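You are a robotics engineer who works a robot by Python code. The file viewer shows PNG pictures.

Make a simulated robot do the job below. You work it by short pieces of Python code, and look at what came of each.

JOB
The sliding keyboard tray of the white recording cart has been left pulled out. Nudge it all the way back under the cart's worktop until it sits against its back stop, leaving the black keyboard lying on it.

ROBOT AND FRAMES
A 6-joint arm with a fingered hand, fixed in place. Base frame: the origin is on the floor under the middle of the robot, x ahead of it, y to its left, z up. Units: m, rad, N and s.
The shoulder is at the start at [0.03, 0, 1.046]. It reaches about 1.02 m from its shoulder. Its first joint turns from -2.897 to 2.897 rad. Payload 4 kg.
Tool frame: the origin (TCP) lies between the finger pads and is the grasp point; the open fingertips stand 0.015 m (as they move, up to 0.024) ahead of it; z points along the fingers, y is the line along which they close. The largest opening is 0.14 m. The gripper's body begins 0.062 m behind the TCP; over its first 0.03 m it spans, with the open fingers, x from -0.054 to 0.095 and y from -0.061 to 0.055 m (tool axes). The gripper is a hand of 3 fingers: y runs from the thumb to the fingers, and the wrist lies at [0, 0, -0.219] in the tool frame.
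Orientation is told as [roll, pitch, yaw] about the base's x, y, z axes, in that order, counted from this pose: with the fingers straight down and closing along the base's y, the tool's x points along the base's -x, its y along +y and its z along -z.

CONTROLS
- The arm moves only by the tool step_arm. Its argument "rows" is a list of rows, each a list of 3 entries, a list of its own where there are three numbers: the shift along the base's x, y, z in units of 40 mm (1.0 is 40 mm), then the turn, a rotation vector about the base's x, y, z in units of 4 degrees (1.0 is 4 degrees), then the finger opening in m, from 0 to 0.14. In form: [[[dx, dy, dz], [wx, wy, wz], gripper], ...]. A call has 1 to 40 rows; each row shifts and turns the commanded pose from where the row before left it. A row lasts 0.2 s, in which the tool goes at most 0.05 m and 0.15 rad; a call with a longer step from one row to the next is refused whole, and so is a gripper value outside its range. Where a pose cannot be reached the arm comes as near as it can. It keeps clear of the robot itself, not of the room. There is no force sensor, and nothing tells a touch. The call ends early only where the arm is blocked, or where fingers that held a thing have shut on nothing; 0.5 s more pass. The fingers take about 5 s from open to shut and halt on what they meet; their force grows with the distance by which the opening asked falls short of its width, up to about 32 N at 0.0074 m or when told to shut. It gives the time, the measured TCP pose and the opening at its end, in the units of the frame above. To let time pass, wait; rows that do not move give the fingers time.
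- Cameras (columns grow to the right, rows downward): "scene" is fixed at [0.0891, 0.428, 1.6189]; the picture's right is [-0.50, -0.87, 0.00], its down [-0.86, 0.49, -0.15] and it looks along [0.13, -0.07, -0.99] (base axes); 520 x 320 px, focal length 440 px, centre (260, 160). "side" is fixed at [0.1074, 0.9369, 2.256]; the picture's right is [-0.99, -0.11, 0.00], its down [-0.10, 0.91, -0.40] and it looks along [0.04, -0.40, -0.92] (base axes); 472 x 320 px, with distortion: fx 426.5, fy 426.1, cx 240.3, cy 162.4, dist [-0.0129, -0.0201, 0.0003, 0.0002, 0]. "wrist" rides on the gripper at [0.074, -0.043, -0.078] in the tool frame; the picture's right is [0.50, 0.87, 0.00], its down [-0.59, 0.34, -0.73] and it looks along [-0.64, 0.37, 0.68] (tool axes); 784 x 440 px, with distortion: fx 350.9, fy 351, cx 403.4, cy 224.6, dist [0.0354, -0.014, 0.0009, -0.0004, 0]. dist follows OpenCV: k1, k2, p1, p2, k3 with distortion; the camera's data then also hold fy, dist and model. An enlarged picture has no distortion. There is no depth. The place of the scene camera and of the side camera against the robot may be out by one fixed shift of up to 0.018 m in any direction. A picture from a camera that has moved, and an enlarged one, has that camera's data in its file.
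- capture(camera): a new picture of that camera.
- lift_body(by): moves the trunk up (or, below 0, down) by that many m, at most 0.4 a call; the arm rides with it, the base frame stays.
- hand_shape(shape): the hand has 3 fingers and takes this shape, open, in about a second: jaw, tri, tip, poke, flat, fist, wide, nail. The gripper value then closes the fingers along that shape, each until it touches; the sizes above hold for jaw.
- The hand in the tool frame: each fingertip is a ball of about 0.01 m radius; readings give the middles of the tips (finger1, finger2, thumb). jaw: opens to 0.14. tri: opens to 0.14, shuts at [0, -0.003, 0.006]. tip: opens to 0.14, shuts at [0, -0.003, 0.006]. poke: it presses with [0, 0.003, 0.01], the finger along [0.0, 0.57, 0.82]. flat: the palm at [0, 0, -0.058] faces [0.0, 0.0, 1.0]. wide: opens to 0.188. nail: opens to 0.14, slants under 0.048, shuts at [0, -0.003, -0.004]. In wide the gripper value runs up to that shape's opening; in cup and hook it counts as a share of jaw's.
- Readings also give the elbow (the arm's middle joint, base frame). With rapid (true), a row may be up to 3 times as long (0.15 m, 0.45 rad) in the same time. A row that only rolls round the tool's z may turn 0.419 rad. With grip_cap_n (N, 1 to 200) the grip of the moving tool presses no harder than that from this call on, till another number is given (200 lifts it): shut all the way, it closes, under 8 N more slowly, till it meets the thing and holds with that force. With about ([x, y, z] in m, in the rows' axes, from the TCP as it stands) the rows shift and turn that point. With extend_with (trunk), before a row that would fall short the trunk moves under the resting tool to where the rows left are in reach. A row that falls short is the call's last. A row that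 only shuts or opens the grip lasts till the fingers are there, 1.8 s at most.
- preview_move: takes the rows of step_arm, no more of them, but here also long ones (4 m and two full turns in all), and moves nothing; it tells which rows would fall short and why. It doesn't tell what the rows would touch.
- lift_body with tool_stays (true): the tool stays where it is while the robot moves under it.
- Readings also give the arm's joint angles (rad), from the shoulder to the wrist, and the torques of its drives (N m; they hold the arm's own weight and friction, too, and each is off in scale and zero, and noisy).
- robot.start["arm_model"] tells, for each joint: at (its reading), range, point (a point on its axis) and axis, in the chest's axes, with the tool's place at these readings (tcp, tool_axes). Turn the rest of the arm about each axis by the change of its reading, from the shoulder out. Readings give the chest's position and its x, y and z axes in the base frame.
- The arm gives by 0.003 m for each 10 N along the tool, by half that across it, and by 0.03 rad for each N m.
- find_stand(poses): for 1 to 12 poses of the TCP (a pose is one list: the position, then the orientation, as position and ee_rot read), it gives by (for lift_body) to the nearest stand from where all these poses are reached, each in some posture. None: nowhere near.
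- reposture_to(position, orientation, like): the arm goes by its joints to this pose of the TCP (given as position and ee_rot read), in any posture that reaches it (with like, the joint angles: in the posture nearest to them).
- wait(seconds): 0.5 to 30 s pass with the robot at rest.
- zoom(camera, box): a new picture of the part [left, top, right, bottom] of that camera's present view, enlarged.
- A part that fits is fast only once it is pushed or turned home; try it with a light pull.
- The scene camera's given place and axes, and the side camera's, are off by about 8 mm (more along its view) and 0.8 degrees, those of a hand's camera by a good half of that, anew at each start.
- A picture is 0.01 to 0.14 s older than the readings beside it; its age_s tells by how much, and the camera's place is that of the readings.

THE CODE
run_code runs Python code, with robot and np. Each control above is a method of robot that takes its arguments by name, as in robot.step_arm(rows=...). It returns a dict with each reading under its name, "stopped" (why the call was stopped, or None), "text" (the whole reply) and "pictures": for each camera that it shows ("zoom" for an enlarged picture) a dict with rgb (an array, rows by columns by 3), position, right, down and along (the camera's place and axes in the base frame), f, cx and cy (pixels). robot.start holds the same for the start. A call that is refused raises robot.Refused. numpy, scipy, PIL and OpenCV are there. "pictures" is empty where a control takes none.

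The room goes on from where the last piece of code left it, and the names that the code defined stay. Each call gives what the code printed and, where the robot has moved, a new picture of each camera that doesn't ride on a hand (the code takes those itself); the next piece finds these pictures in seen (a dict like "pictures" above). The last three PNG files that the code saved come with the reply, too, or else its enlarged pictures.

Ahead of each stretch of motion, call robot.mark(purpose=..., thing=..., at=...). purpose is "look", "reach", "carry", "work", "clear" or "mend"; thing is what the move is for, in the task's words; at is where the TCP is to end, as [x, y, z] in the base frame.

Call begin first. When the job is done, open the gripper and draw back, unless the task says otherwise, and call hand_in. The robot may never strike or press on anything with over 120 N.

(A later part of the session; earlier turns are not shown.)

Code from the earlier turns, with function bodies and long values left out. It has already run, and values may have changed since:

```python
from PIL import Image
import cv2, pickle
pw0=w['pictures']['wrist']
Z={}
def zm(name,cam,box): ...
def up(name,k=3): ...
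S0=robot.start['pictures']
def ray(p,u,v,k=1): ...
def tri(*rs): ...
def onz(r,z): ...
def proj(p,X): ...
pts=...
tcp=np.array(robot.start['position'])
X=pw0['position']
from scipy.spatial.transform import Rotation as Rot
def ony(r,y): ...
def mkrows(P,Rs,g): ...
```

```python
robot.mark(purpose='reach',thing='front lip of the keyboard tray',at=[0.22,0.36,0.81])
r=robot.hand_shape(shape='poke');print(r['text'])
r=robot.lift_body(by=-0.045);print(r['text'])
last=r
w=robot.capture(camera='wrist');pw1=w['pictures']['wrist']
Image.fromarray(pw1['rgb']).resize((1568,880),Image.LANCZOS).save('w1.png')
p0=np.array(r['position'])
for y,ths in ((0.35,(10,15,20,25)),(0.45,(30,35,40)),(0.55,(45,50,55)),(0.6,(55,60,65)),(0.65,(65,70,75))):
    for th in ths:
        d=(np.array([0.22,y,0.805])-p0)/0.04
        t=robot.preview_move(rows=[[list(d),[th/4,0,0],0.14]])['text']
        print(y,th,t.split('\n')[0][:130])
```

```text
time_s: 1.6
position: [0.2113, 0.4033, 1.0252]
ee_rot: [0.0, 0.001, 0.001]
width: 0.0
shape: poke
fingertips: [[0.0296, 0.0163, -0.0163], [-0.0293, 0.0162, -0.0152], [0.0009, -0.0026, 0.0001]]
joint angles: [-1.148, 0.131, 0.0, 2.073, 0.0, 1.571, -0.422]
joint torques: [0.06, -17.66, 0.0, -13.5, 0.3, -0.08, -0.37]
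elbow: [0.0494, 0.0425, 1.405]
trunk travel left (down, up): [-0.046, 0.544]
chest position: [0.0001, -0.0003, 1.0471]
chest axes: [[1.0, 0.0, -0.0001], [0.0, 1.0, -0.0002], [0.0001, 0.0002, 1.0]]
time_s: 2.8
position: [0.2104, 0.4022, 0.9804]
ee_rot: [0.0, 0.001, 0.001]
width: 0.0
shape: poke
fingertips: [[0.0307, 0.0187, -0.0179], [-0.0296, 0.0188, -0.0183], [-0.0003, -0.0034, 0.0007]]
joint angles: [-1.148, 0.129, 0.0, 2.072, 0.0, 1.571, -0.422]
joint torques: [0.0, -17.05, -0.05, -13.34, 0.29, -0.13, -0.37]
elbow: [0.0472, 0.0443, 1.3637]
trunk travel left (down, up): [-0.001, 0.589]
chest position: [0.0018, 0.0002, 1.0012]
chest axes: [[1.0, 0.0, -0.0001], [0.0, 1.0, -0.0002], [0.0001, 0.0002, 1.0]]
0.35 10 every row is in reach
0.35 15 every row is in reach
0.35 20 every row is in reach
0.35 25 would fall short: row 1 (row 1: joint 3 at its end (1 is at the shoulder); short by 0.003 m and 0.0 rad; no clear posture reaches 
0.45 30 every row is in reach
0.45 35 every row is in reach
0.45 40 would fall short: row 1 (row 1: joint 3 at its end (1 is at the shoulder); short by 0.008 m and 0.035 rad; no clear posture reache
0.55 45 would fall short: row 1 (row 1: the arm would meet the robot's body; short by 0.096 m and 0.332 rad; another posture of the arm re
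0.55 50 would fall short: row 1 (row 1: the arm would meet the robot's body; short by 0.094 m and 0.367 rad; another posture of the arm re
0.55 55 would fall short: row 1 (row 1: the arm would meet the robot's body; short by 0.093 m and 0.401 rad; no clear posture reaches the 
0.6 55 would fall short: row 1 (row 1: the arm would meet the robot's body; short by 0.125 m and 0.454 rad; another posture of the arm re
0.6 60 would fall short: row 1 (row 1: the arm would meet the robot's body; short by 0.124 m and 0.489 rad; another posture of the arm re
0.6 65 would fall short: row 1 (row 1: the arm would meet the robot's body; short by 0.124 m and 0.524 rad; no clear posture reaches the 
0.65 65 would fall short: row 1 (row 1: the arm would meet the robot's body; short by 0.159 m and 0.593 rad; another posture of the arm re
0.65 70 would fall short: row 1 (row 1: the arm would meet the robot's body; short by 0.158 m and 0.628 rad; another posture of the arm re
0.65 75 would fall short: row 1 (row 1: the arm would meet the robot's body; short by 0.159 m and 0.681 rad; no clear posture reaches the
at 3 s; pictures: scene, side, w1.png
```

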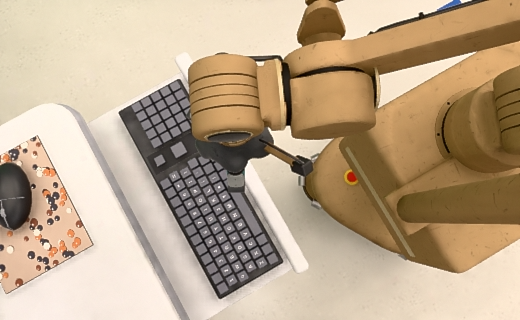

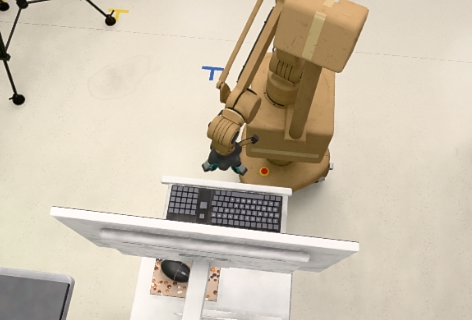

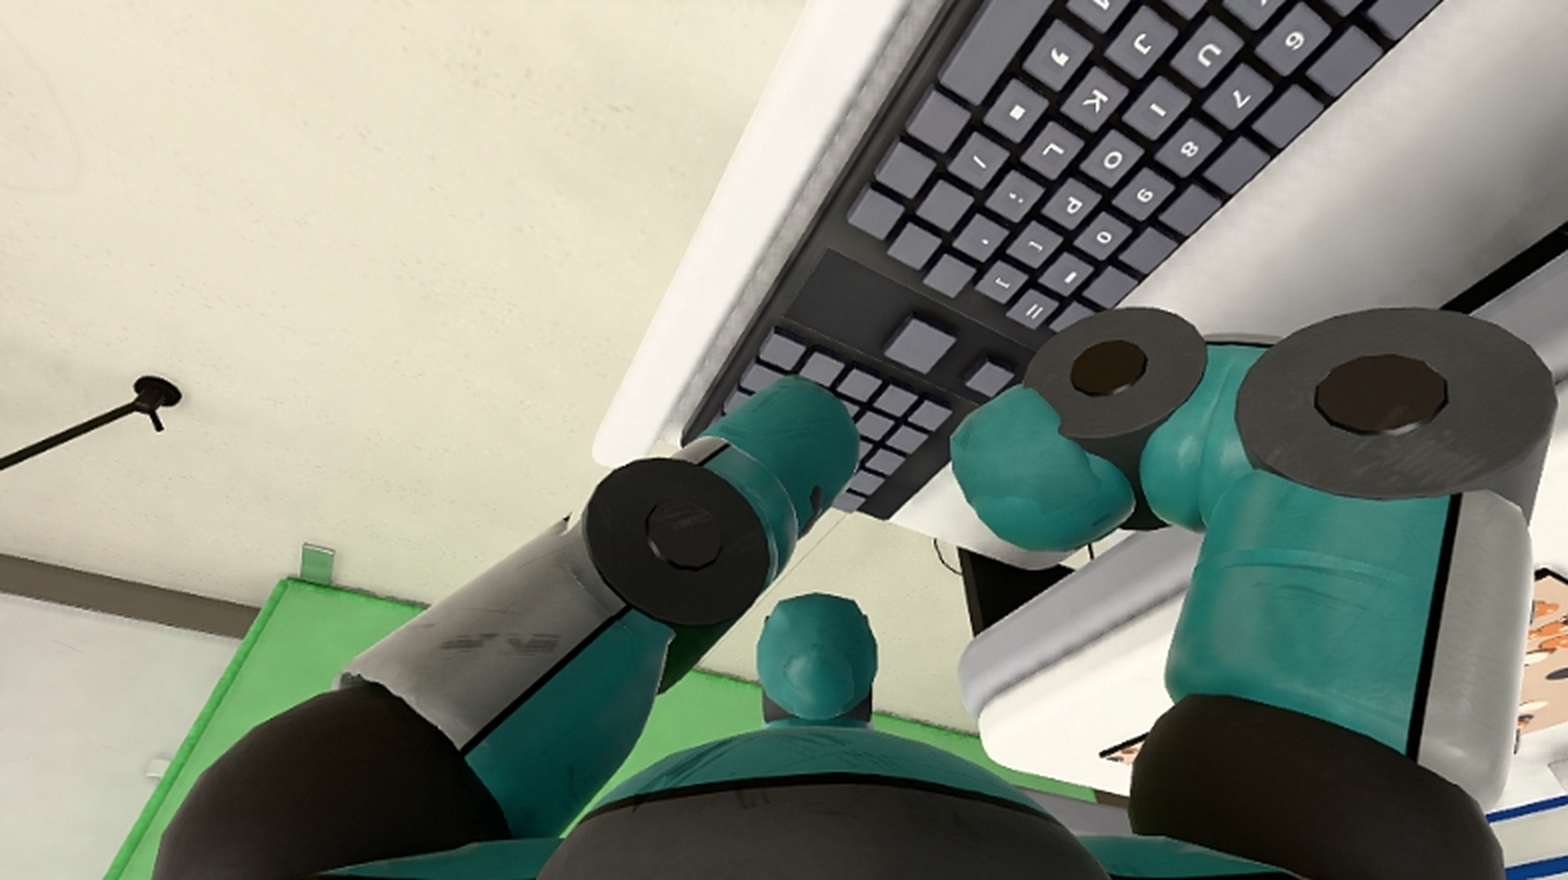

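```python
def ori(th,psi=0): return Rot.from_euler('z',psi,degrees=True)*Rot.from_euler('x',th,degrees=True)
def plan(x,psi,sched,z=0.803):
    P=[p0,np.array([x,sched[0][0],z])];Rs=[ori(0),ori(sched[0][1],psi)]
    for y,th in sched[1:]:
        P.append(np.array([x,y,z]));Rs.append(ori(th,psi))
    return P,Rs
for x,psi,t0 in ((0.22,0,18),(0.22,20,25),(0.25,0,25),(0.25,15,30),(0.28,0,30),(0.28,10,35),(0.31,0,35),(0.34,0,40)):
    sched=[(0.355,t0),(0.40,t0+5),(0.45,t0+11),(0.5,t0+17),(0.55,max(50,t0+22)),(0.6,60),(0.65,67),(0.70,72)]
    P,Rs=plan(x,psi,sched)
    t=robot.preview_move(rows=mkrows(P,Rs,0.0))['text']
    print(x,psi,t0,t.split('\n')[0][:170])
```

```text
0.22 0 18 every row is in reach
0.22 20 25 every row is in reach
0.25 0 25 every row is in reach
0.25 15 30 every row is in reach
0.28 0 30 every row is in reach
0.28 10 35 would fall short: row 1, 2 (row 1: joint 3 at its end (1 is at the shoulder); short by 0.006 m and 0.017 rad; another posture of the arm reaches the last pose; with exten
0.31 0 35 would fall short: row 1, 2 (row 1: joint 3 at its end (1 is at the shoulder); short by 0.003 m and 0.017 rad; another posture of the arm reaches the last pose; with exten
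0.34 0 40 would fall short: row 1, 2, 3 (row 1: joint 3 at its end (1 is at the shoulder); short by 0.006 m and 0.017 rad; another posture of the arm reaches the last pose; with ex
at 3 s; pictures: scene, side
```

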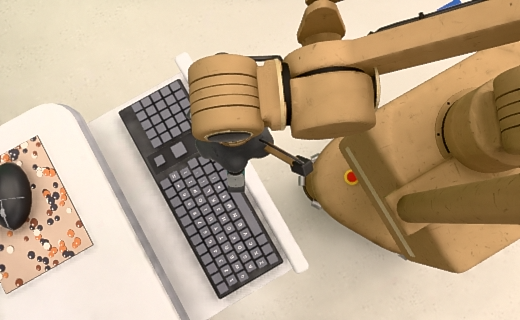

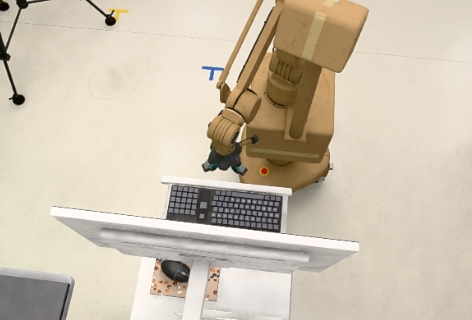

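```python
n=10
s=np.linspace(0,1,n+1);s=0.5-0.5*np.cos(np.pi*s)
p1=np.array([0.27,0.358,0.828]);pc=np.array([0.262,0.358,0.90])
P=[(1-a)**2*p0+2*a*(1-a)*pc+a*a*p1 for a in s];Rs=[ori(28*a) for a in s]
rows=mkrows(P,Rs,0.0)
t=robot.preview_move(rows=rows)['text'];print(t)
def wshot(name):
    p=robot.capture(camera='wrist')['pictures']['wrist']
    Image.fromarray(p['rgb']).resize((1568,880),Image.LANCZOS).save(name+'.png');return p
if t.startswith('every'):
    robot.mark(purpose='reach',thing='front lip of the keyboard tray',at=list(map(float,p1)))
    last=robot.step_arm(rows=rows);print(last['text'])
    cur=p1.copy();curth=28
    pw2=wshot('w2');print(pw2['position'])
```

```text
every row is in reach
fingertips at the last pose, as now bent (base frame): [[0.241, 0.366, 0.853], [0.301, 0.366, 0.853], [0.271, 0.356, 0.826]]
time_s: 5.1
position: [0.2704, 0.3592, 0.8291]
ee_rot: [0.489, -0.001, 0.006]
width: 0.0
shape: poke
fingertips: [[0.0307, 0.0187, -0.0179], [-0.0296, 0.0188, -0.0183], [-0.0003, -0.0034, 0.0007]]
joint angles: [-0.815, 0.384, 0.0, 2.793, 0.349, 1.222, -0.82]
joint torques: [0.37, -17.72, -0.03, -7.28, 0.54, -0.32, -0.39]
elbow: [0.1233, 0.101, 1.3396]
joints allow a turn about the tool's z of: [3.84, -2.094]
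trunk travel left (down, up): [-0.001, 0.589]
chest position: [0.0018, 0.0002, 1.0012]
chest axes: [[1.0, 0.0, 0.0], [0.0, 1.0, -0.0002], [0.0, 0.0002, 1.0]]
[0.1954 0.2839 0.8765]
at 5 s; pictures: scene, side, w2.png
```

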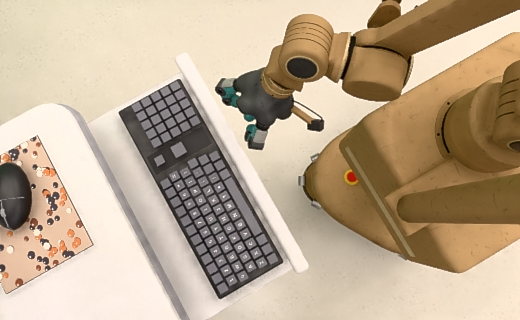

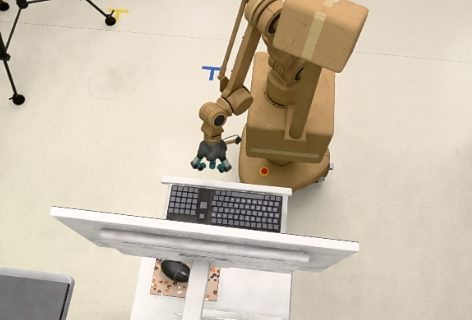

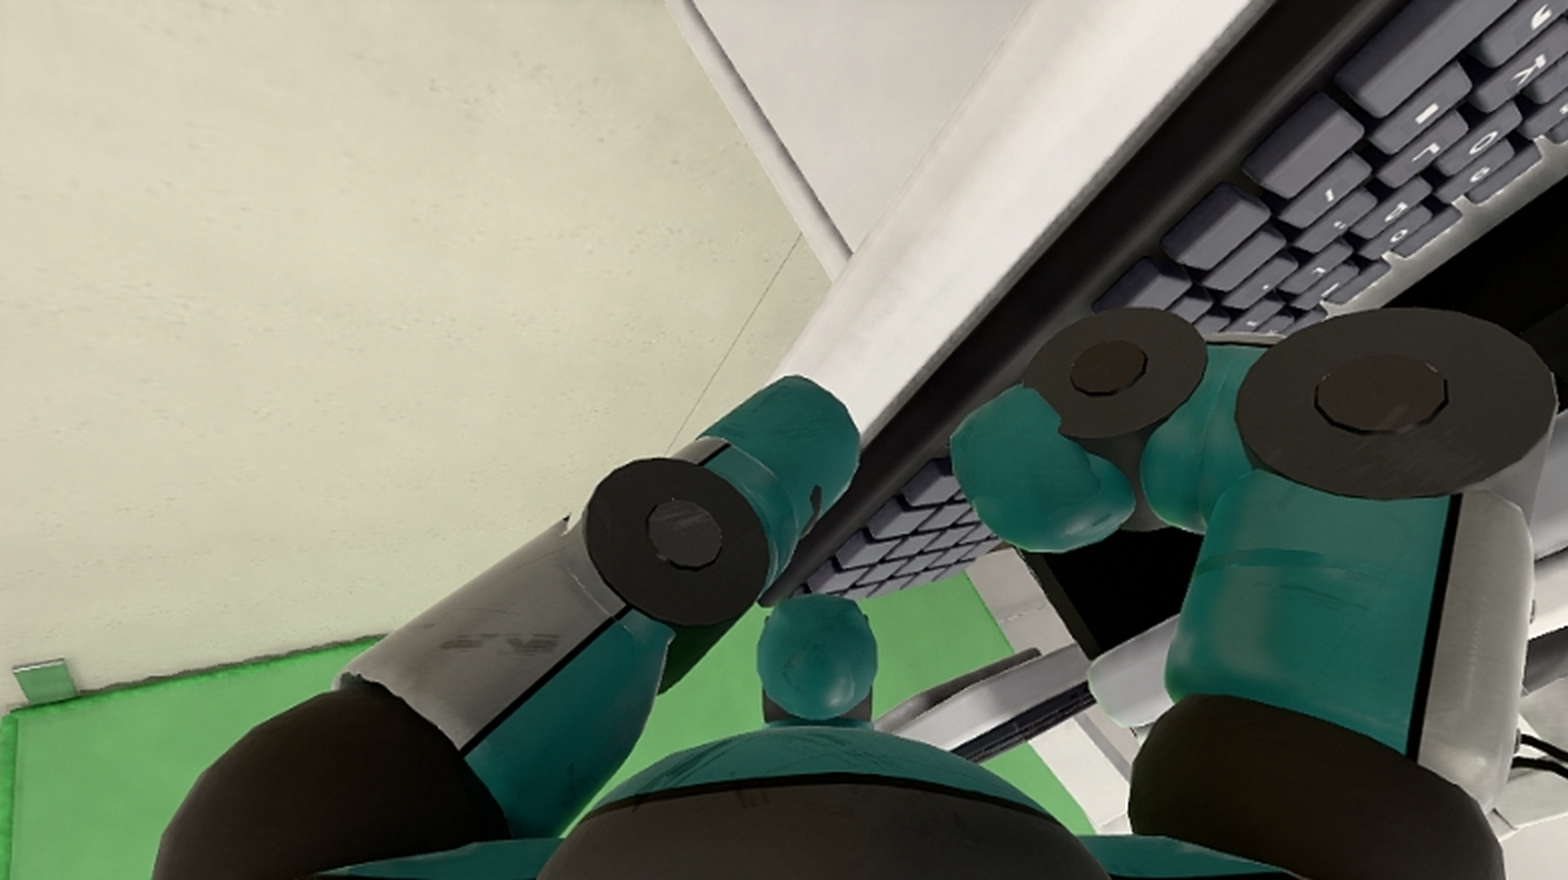

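```python
from scipy.optimize import least_squares
obs={
'slash':[(pw0,961,110,2),(pw1,979,161,2),(pw2,1329,196,2),(Z['scM'],1152,863,3),(Z['siL'],428,179,1)],
'L':[(pw0,1025,99,2),(pw1,1052,150,2),(pw2,1424,153,2),(Z['siL'],445,204,1)],
'O':[(pw0,1080,108,2),(pw1,1113,160,2),(pw2,1483,142,2),(Z['siL'],446,228,1)],
'P':[(pw0,1044,151,2),(pw1,1072,205,2),(pw2,1394,212,2),(Z['siL'],423,226,1)],
'0':[(pw0,1074,181,2),(pw1,1104,237,2),(pw2,1398,236,2),(Z['siL'],414,254,1)],
'9':[(pw0,1110,142,2),(pw1,1145,196,2),(pw2,1478,171,2),(Z['siL'],437,256,1)],
'dot':[(pw0,993,63,2),(pw1,1017,112,2),(pw2,1426,115,2),(Z['scM'],1192,936,3),(Z['siL'],452,181,1)],
'K':[(pw0,1063,53,2),(pw1,1096,101,2),(pw2,1529,72,2)],
'big':[(Z['scM'],869,637,3),(Z['wA'],901,388,2),(Z['siL'],319.5,205,1),(pw1,919,346,2)],
'eq':[(Z['scM'],833,851,3),(Z['wA'],1143,311,2),(Z['siL'],366,250,1),(pw1,1035,311,2)],
'npo':[(Z['scM'],534,296,3),(Z['wA'],747,755,2),(Z['siL'],171,228,1)],
'Q':[(Z['scR'],188,181,1),(Z['siR'],243,207.5,1)],
'pad':[(S0['scene'],113,406,3),(Z['wB'],743,697,2),(pw1,1102,756,2)],
}
def kind(p):
    z=p['position'][2]
    return 0 if z>2 else 1 if z>1.5 else 2
def corr(p,c):
    c=c[6*kind(p):6*kind(p)+6]
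    A=np.stack([p['right'],p['down'],p['along']],1)
    B=A@Rot.from_rotvec(c[3:]).as_matrix()
    q=dict(p);q['position']=p['position']+A@c[:3];q['right'],q['down'],q['along']=B.T
    return q
names=list(obs)
X0=np.array([tri(*[ray(*o) for o in obs[k]])[0] for k in names])
for k in names[:8]: print(k,tri(*[ray(*o) for o in obs[k][:3]]))
sig=np.array([.012]*3+[.012]*3+[.012]*3+[.012]*3+[.004]*3+[.007]*3)
def res(v):
    c=v[:18];X=v[18:].reshape(-1,3);r=list(c/sig)
    for k,x in zip(names,X):
        for p,u,vv,kk in obs[k]:
            r+=list((proj(corr(p,c),x)-(np.array([u,vv])+.5)/kk+.5)/0.8)
    return np.array(r)
sol=least_squares(res,np.r_[np.zeros(18),X0.ravel()],x_scale=0.01)
C=sol.x[:18];print(C.reshape(3,6).round(4),np.sqrt(np.mean(sol.fun[18:]**2)))
XK=dict(zip(names,sol.x[18:].reshape(-1,3)))
for k in names:print(k,XK[k].round(4))
for cc in (C*0,C):
    a=corr(pw2,cc)
    print('front',onz(ray(corr(pw1,cc),700,235,2),0.795),onz(ray(corr(Z['wA'],cc),490,0,2),0.795),'back',onz(ray(corr(Z['wA'],cc),678,0,2),0.808))
    for y in (0.395,0.40): print('lower edge',ony(ray(a,1030,2,2),y),ony(ray(a,853,255,2),y),ony(ray(a,775,375,2),y))
    for y in (0.415,0.42): print('upper edge',ony(ray(a,1277,2,2),y),ony(ray(a,862,447,2),y))
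zm('wC','wrist',[380,0,700,180]);up('wC',2)
```

```text
slash (array([0.2056, 0.4698, 0.8131]), [0.0004, 0.001, 0.0013])
L (array([0.1901, 0.4895, 0.8126]), [0.0005, 0.0011, 0.0012])
O (array([0.1818, 0.5107, 0.8126]), [0.0005, 0.0012, 0.0014])
P (array([0.2014, 0.5106, 0.8129]), [0.0006, 0.0011, 0.0013])
0 (array([0.2049, 0.5311, 0.8129]), [0.0005, 0.0011, 0.0011])
9 (array([0.1855, 0.532 , 0.8117]), [0.0006, 0.0014, 0.0017])
dot (array([0.1863, 0.4696, 0.8131]), [0.0005, 0.0012, 0.0012])
K (array([0.1707, 0.4901, 0.8129]), [0.0004, 0.0011, 0.0013])
[[ 0.0082  0.0057 -0.     -0.0068 -0.0092 -0.0228]
 [-0.0113  0.0004  0.0018 -0.0107 -0.0067 -0.0069]
 [ 0.0081 -0.0019  0.0086 -0.0037 -0.0085  0.0154]] 0.8656412748141578
slash [0.2066 0.4773 0.8134]
L [0.1916 0.4964 0.8132]
O [0.1842 0.5164 0.814 ]
P [0.2033 0.5166 0.8138]
0 [0.2071 0.5381 0.8131]
9 [0.1881 0.538  0.8128]
dot [0.1877 0.4772 0.8136]
K [0.1729 0.4974 0.8137]
big [0.2856 0.5091 0.8089]
eq [0.246  0.5396 0.8111]
npo [0.3981 0.5404 0.8059]
Q [0.0269 0.5168 0.8213]
pad [0.3932 0.6864 0.9218]
front [0.2938 0.3987 0.795 ] [0.2621 0.3948 0.795 ] back [0.2403 0.422  0.808 ]
lower edge [0.2088 0.395  0.7778] [0.2649 0.395  0.7784] [0.3035 0.395  0.7806]
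lower edge [0.2094 0.4    0.7734] [0.268 0.4   0.774] [0.3083 0.4    0.7763]
upper edge [0.1885 0.415  0.8019] [0.3061 0.415  0.8026]
upper edge [0.1882 0.42   0.7991] [0.3103 0.42   0.7998]
front [0.2907 0.4063 0.795 ] [0.2602 0.4035 0.795 ] back [0.2393 0.4302 0.808 ]
lower edge [0.2084 0.395  0.7873] [0.2588 0.395  0.7868] [0.294 0.395 0.788]
lower edge [0.209  0.4    0.7829] [0.262  0.4    0.7823] [0.2989 0.4    0.7836]
upper edge [0.1906 0.415  0.8078] [0.2986 0.415  0.8068]
upper edge [0.1904 0.42   0.805 ] [0.3029 0.42   0.8039]
wC (443, 784, 3) {'position': array([0.1954, 0.2839, 0.8765]), 'right': array([-0.5038,  0.7637,  0.4038]), 'down': array([ 0.5847, -0.0427,  0.8101]), 'along': array([ 0.6359,  0.6443, -0.425 ]), 'f': 873.2, 'cx': 58.1, 'cy': 552.9, 'age_s': 0.025}
at 5 s; pictures: wC.png
```

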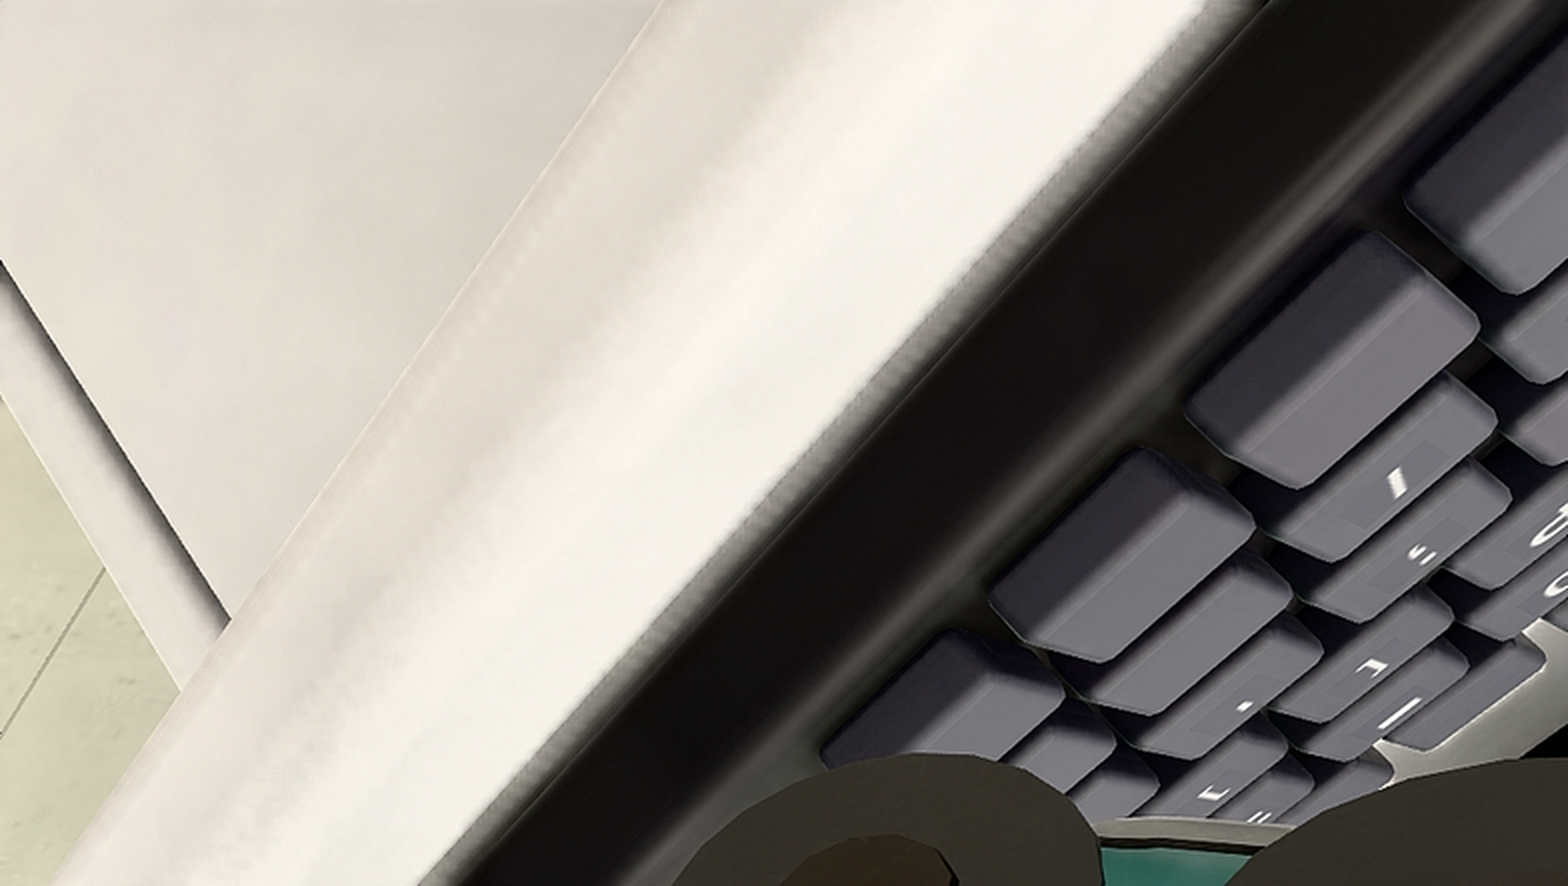

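```python
R0=np.diag([-1.,1,-1]);tip=np.array([-0.0003,-0.0034,0.0007])
ZT=0.788;XT=0.27
def tilt(y): return float(np.interp(y,[0.355,0.385,0.45,0.5,0.55,0.6,0.65,0.7],[28,31,41,48,56,64,70,74]))
def tcp_for(y,z=None,th=None):
    th=tilt(y) if th is None else th
    return np.array([XT,y,ZT if z is None else z])-ori(th).apply(R0@tip)
path=[(0.357,0.819),(0.361,0.806),(0.367,0.795),(0.374,0.789),(0.380,ZT),(0.386,ZT),(0.392,ZT),(0.399,ZT),(0.408,ZT)]+[(y,ZT) for y in (0.419,0.431,0.443,0.455,0.467,0.479,0.49,0.499,0.505)]
P=[cur]+[tcp_for(*q) for q in path];Rs=[ori(curth)]+[ori(tilt(q[0])) for q in path]
rows=mkrows(P,Rs,0.0)
ext=[0.55,0.6,0.65,0.7]
t=robot.preview_move(rows=mkrows(P+[tcp_for(y) for y in ext],Rs+[ori(tilt(y)) for y in ext],0.0))['text'];print(t)
if t.startswith('every'):
    robot.mark(purpose='work',thing='keyboard tray',at=list(map(float,P[-1])))
    last=robot.step_arm(rows=rows);print(last['text'])
    cur=P[-1].copy();cury=path[-1][0];curth=tilt(cury);print(cur,np.radians(curth))
    pw3=wshot('w3');print(pw3['position'])
    zm('sc3','scene',[40,60,300,220]);up('sc3',3)
```

```text
would fall short: row 4 (row 4: joint 3 at its end (1 is at the shoulder); short by 0.009 m and 0.017 rad; another posture of the arm reaches the last pose; with extend_with the robot looks for a place from which the rows are in reach)
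fingertips at the last pose, as now bent (base frame): [[0.24, 0.689, 0.815], [0.3, 0.689, 0.815], [0.27, 0.701, 0.789]]
at 5 s; pictures: scene, side
```

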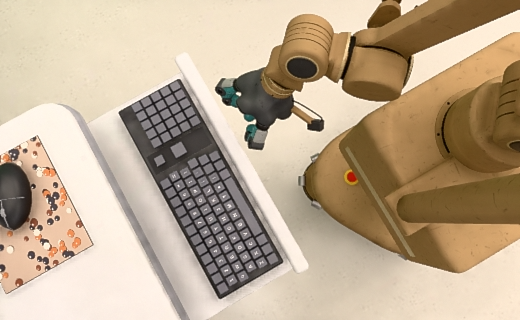

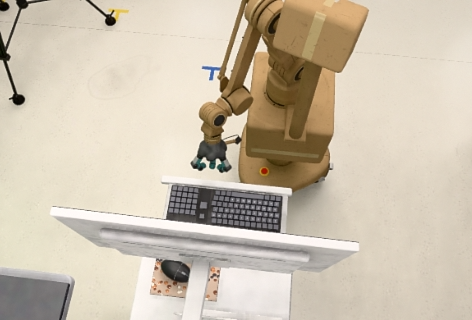

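```python
def q4(p,th):
    w=p-0.219*ori(th).apply([0,0,-1.]);r=np.hypot(w[0]-0.0317,w[1])-0.1;z=w[2]-1.0012
    a,b=0.364,0.336;d=np.hypot(r,z)
    return np.arctan2(r,z)+np.arccos((b*b+d*d-a*a)/(2*b*d))
print(q4(cur,28))
def tilt(y): return float(np.interp(y,[0.355,0.385,0.45,0.5,0.55,0.6,0.65,0.7],[28,30,39,46,54,63,70,74]))
for XT in (0.27,0.285,0.295,0.305):
    print(XT,[round(q4(tcp_for(*q),tilt(q[0])),3) for q in path[:7]+[(y,ZT) for y in (0.42,0.45,0.5,0.55,0.6,0.65,0.7)]])
```

```text
2.802683399651648
0.27 [np.float64(2.83), np.float64(2.88), np.float64(2.919), np.float64(2.935), np.float64(2.934), np.float64(2.929), np.float64(2.929), np.float64(2.929), np.float64(2.927), np.float64(2.919), np.float64(2.915), np.float64(2.908), np.float64(2.862), np.float64(2.777)]
0.285 [np.float64(2.812), np.float64(2.86), np.float64(2.897), np.float64(2.913), np.float64(2.911), np.float64(2.907), np.float64(2.907), np.float64(2.907), np.float64(2.905), np.float64(2.898), np.float64(2.895), np.float64(2.888), np.float64(2.843), np.float64(2.759)]
0.295 [np.float64(2.799), np.float64(2.846), np.float64(2.882), np.float64(2.897), np.float64(2.896), np.float64(2.892), np.float64(2.892), np.float64(2.892), np.float64(2.89), np.float64(2.884), np.float64(2.881), np.float64(2.874), np.float64(2.83), np.float64(2.747)]
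0.305 [np.float64(2.786), np.float64(2.832), np.float64(2.867), np.float64(2.882), np.float64(2.88), np.float64(2.877), np.float64(2.877), np.float64(2.876), np.float64(2.875), np.float64(2.869), np.float64(2.866), np.float64(2.86), np.float64(2.816), np.float64(2.734)]
at 5 s; pictures: none, as the robot has not moved
```

```python
XT=0.295
P=[cur]+[tcp_for(*q) for q in path];Rs=[ori(curth)]+[ori(tilt(q[0])) for q in path]
for i,x in enumerate((0.275,0.283,0.290,0.294)):P[i+1][0]=x
rows=mkrows(P,Rs,0.0)
t=robot.preview_move(rows=mkrows(P+[tcp_for(y) for y in ext],Rs+[ori(tilt(y)) for y in ext],0.0))['text'];print(t)
if t.startswith('every'):
    robot.mark(purpose='work',thing='keyboard tray',at=list(map(float,P[-1])))
    last=robot.step_arm(rows=rows);print(last['text'])
    cur=P[-1].copy();cury=path[-1][0];curth=tilt(cury);print(cur,np.radians(curth))
    pw3=wshot('w3');print(pw3['position'])
    zm('sc3','scene',[40,60,300,220]);up('sc3',3)
```

```text
every row is in reach
fingertips at the last pose, as now bent (base frame): [[0.265, 0.689, 0.815], [0.325, 0.689, 0.815], [0.295, 0.701, 0.789]]
time_s: 9.0
position: [0.295, 0.5069, 0.7924]
ee_rot: [0.818, 0.003, 0.003]
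width: 0.0
shape: poke
fingertips: [[0.0307, 0.0187, -0.0179], [-0.0296, 0.0188, -0.0183], [-0.0003, -0.0034, 0.0007]]
joint angles: [-0.918, 0.756, 0.0, 2.878, 0.579, 0.955, -0.845]
joint torques: [-0.94, -26.47, 0.04, -8.5, 1.07, -0.8, -0.35]
elbow: [0.1801, 0.1953, 1.2671]
joints allow a turn about the tool's z of: [3.84, -2.094]
trunk travel left (down, up): [-0.001, 0.589]
chest position: [0.002, 0.0002, 1.0012]
chest axes: [[1.0, -0.0001, -0.0003], [0.0001, 1.0, -0.0001], [0.0003, 0.0001, 1.0]]
[0.2947     0.50681718 0.79095768] 0.8168140899333461
[0.2217 0.4199 0.8138]
sc3 (320, 520, 3) {'position': array([0.0891, 0.428 , 1.6189]), 'right': array([-0.4996, -0.8662,  0.    ]), 'down': array([-0.8568,  0.4942, -0.1472]), 'along': array([ 0.1275, -0.0735, -0.9891]), 'f': 879.2, 'cx': 440.0, 'cy': 200.0, 'age_s': 0.047}
at 9 s; pictures: scene, side, w3.png, sc3.png
```

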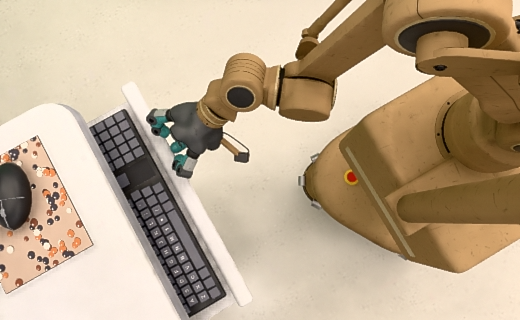

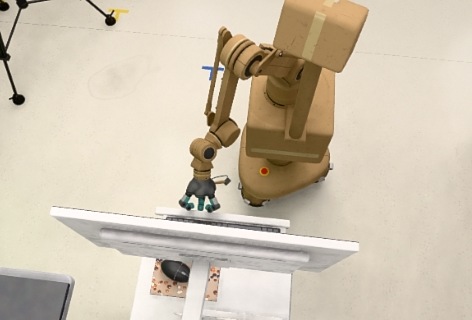

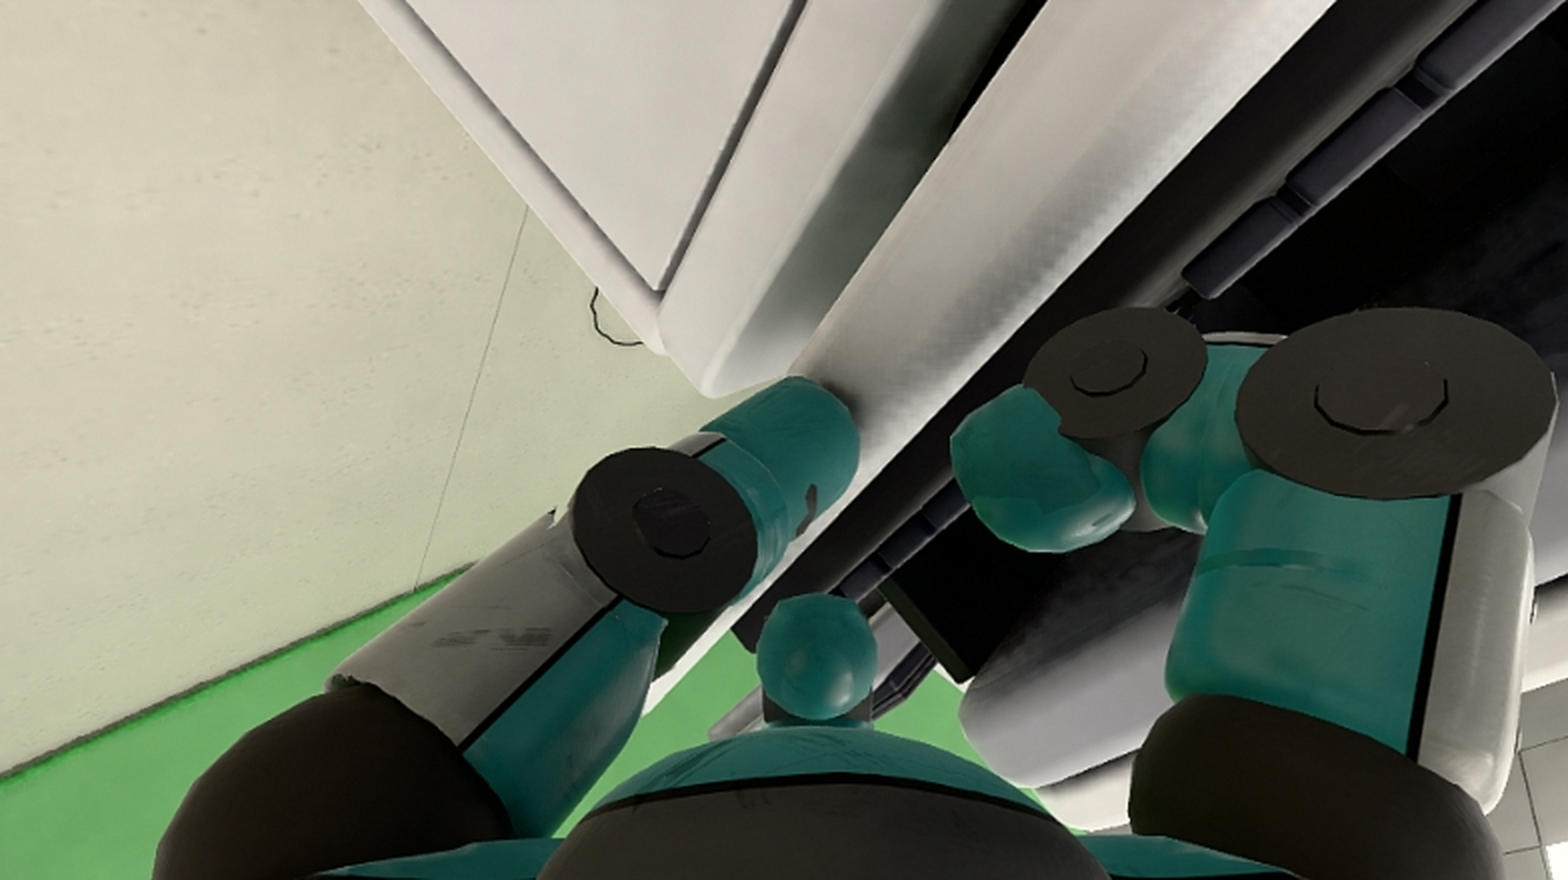

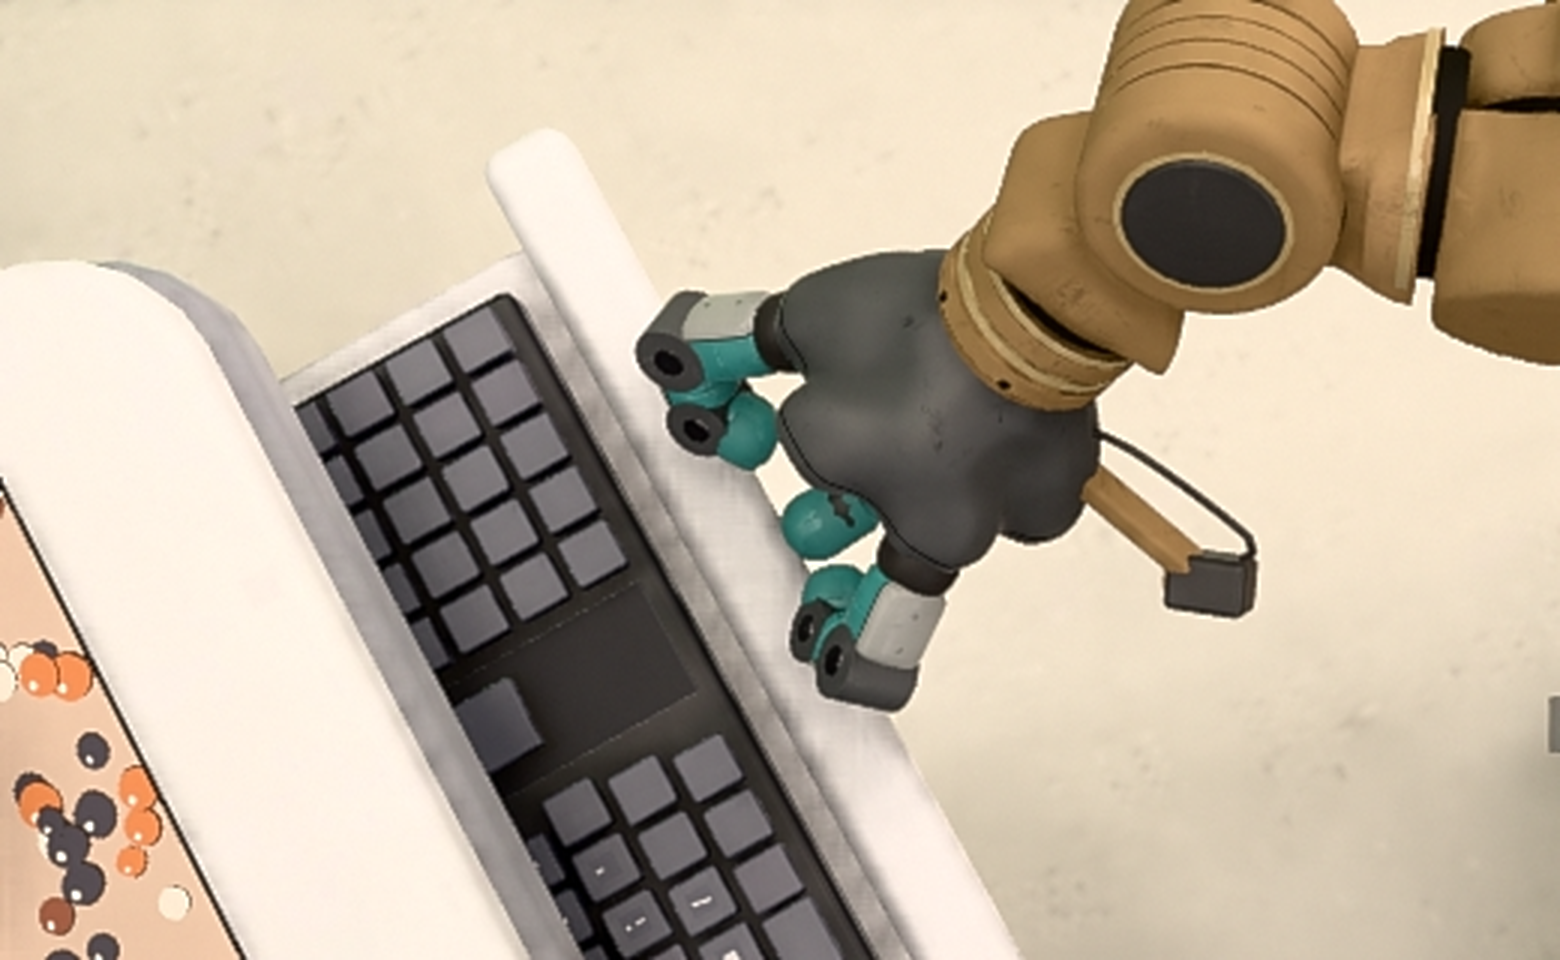

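```python
def tri2(rs,ax):
    A=np.zeros((2,2));b=np.zeros(2)
    for o,d in rs:
        o=o[ax];d=d[ax]/np.linalg.norm(d[ax]);M=np.eye(2)-np.outer(d,d);A+=M;b+=M@o
    return np.linalg.solve(A,b).round(4)
print('bracket outer front edge',tri2([ray(Z['wB'],456,300,2),ray(Z['wB'],483,465,2),ray(pw2,1016,550,2),ray(pw2,1090,660,2),ray(pw3,880,590,2),ray(pw3,958,682,2)],[0,1]))
print('cabinet corner',tri2([ray(pw2,665,2,2),ray(pw2,835,282,2),ray(pw3,358,2,2),ray(pw3,640,340,2)],[0,1]))
print('worktop lower front edge y,z',tri2([ray(Z['wB'],1085,3,2),ray(Z['scM'],410,958,3)],[1,2]))
print('lip now',onz(ray(Z['sc3'],1020,958,3),0.792),onz(ray(Z['sc3'],660,295,3),0.792),'thumb',onz(ray(Z['sc3'],815,524,3),0.79))
print('worktop',onz(ray(Z['sc3'],585,958,3),0.905),onz(ray(Z['sc3'],282,382,3),0.905))
g=(255*(pw3['rgb']/255.)**0.45).astype(np.uint8)
Image.fromarray(g).resize((1568,880),Image.LANCZOS).save('w3g.png')
```

```text
bracket outer front edge [0.4351 0.6501]
cabinet corner [0.4476 0.6427]
worktop lower front edge y,z [0.5995 0.8849]
lip now [0.1453 0.5036 0.792 ] [0.3886 0.5014 0.792 ] thumb [0.2981 0.4939 0.79  ]
worktop [0.1959 0.5943 0.905 ] [0.3781 0.5937 0.905 ]
at 9 s; pictures: w3g.png
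```

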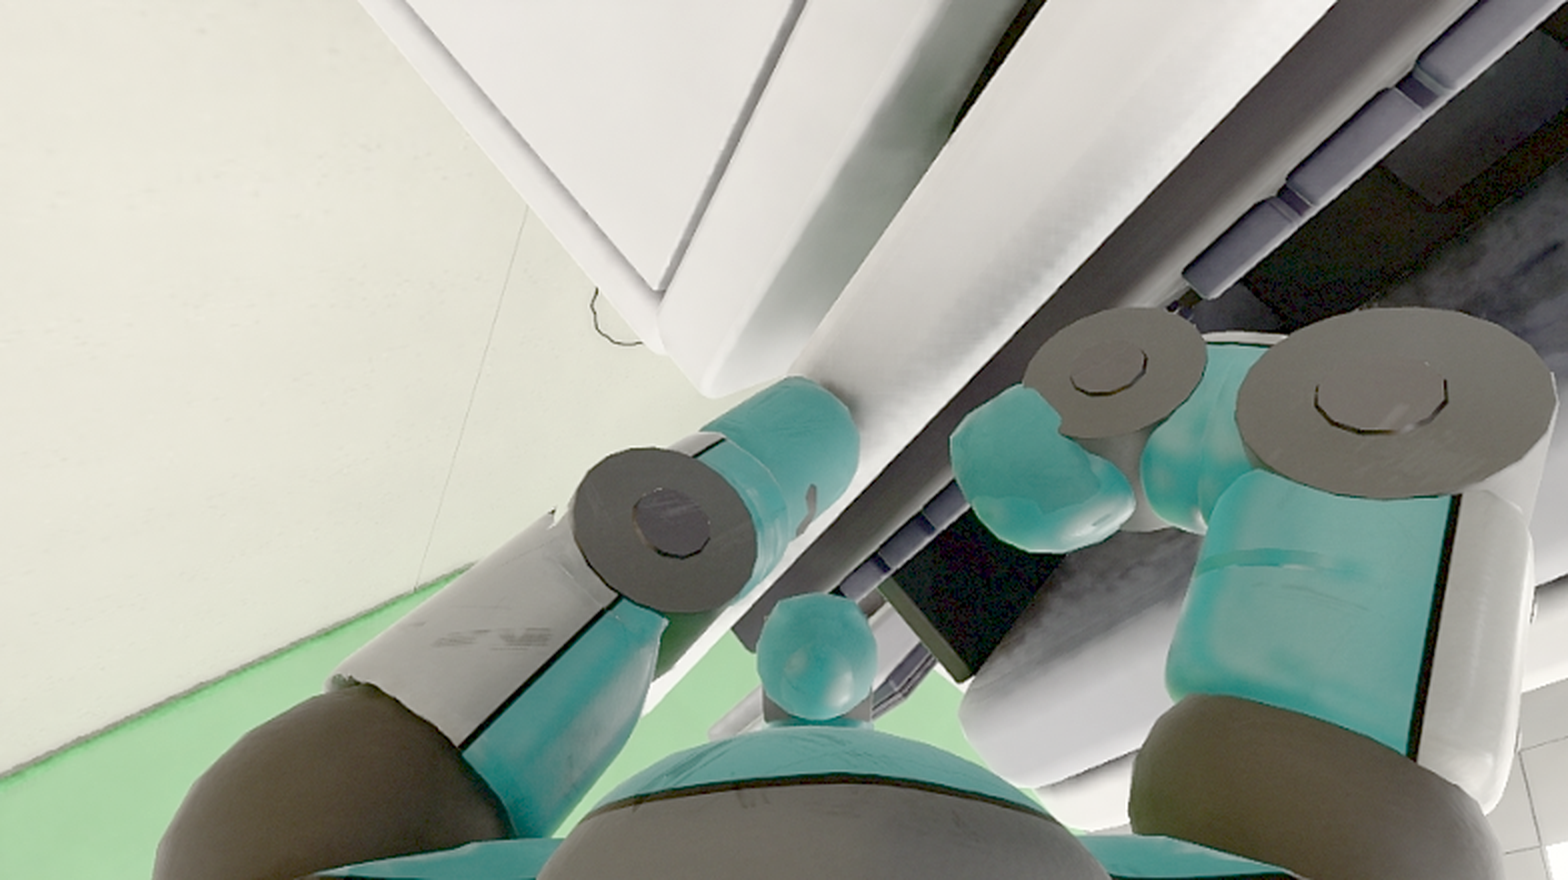

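```python
def push(ys):
    global cur,cury,curth,last
    P=[cur]+[tcp_for(y) for y in ys];Rs=[ori(curth)]+[ori(tilt(y)) for y in ys]
    robot.mark(purpose='work',thing='keyboard tray',at=list(map(float,P[-1])))
    last=robot.step_arm(rows=mkrows(P,Rs,0.0))
    cur=P[-1].copy();cury=ys[-1];curth=tilt(cury)
    print('cmd',cur.round(4),round(np.radians(curth),3),'got',last['position'],last['ee_rot'],last['stopped'],last['joint torques'],last['fingertips'][2])
ZT=0.7875
push([0.512,0.523,0.535,0.547,0.558,0.568,0.575])
pw4=wshot('w4')
zm('sc4','scene',[40,60,300,220]);up('sc4',3)
```

```text
cmd [0.2947 0.5762 0.7908] 1.021 got [0.2958, 0.5452, 0.7931] [0.972, 0.006, -0.001] stopped in row 7: the arm was blocked; the commanded pose is now the measured one [-1.5, -26.84, 0.01, -8.97, 1.2, -1.1, -0.38] [-0.0001, 0.0028, -0.0051]
sc4 (320, 520, 3) {'position': array([0.0891, 0.428 , 1.6189]), 'right': array([-0.4996, -0.8662,  0.    ]), 'down': array([-0.8568,  0.4942, -0.1472]), 'along': array([ 0.1275, -0.0735, -0.9891]), 'f': 879.2, 'cx': 440.0, 'cy': 200.0, 'age_s': 0.047}
at 11 s; pictures: scene, side, w4.png, sc4.png
```

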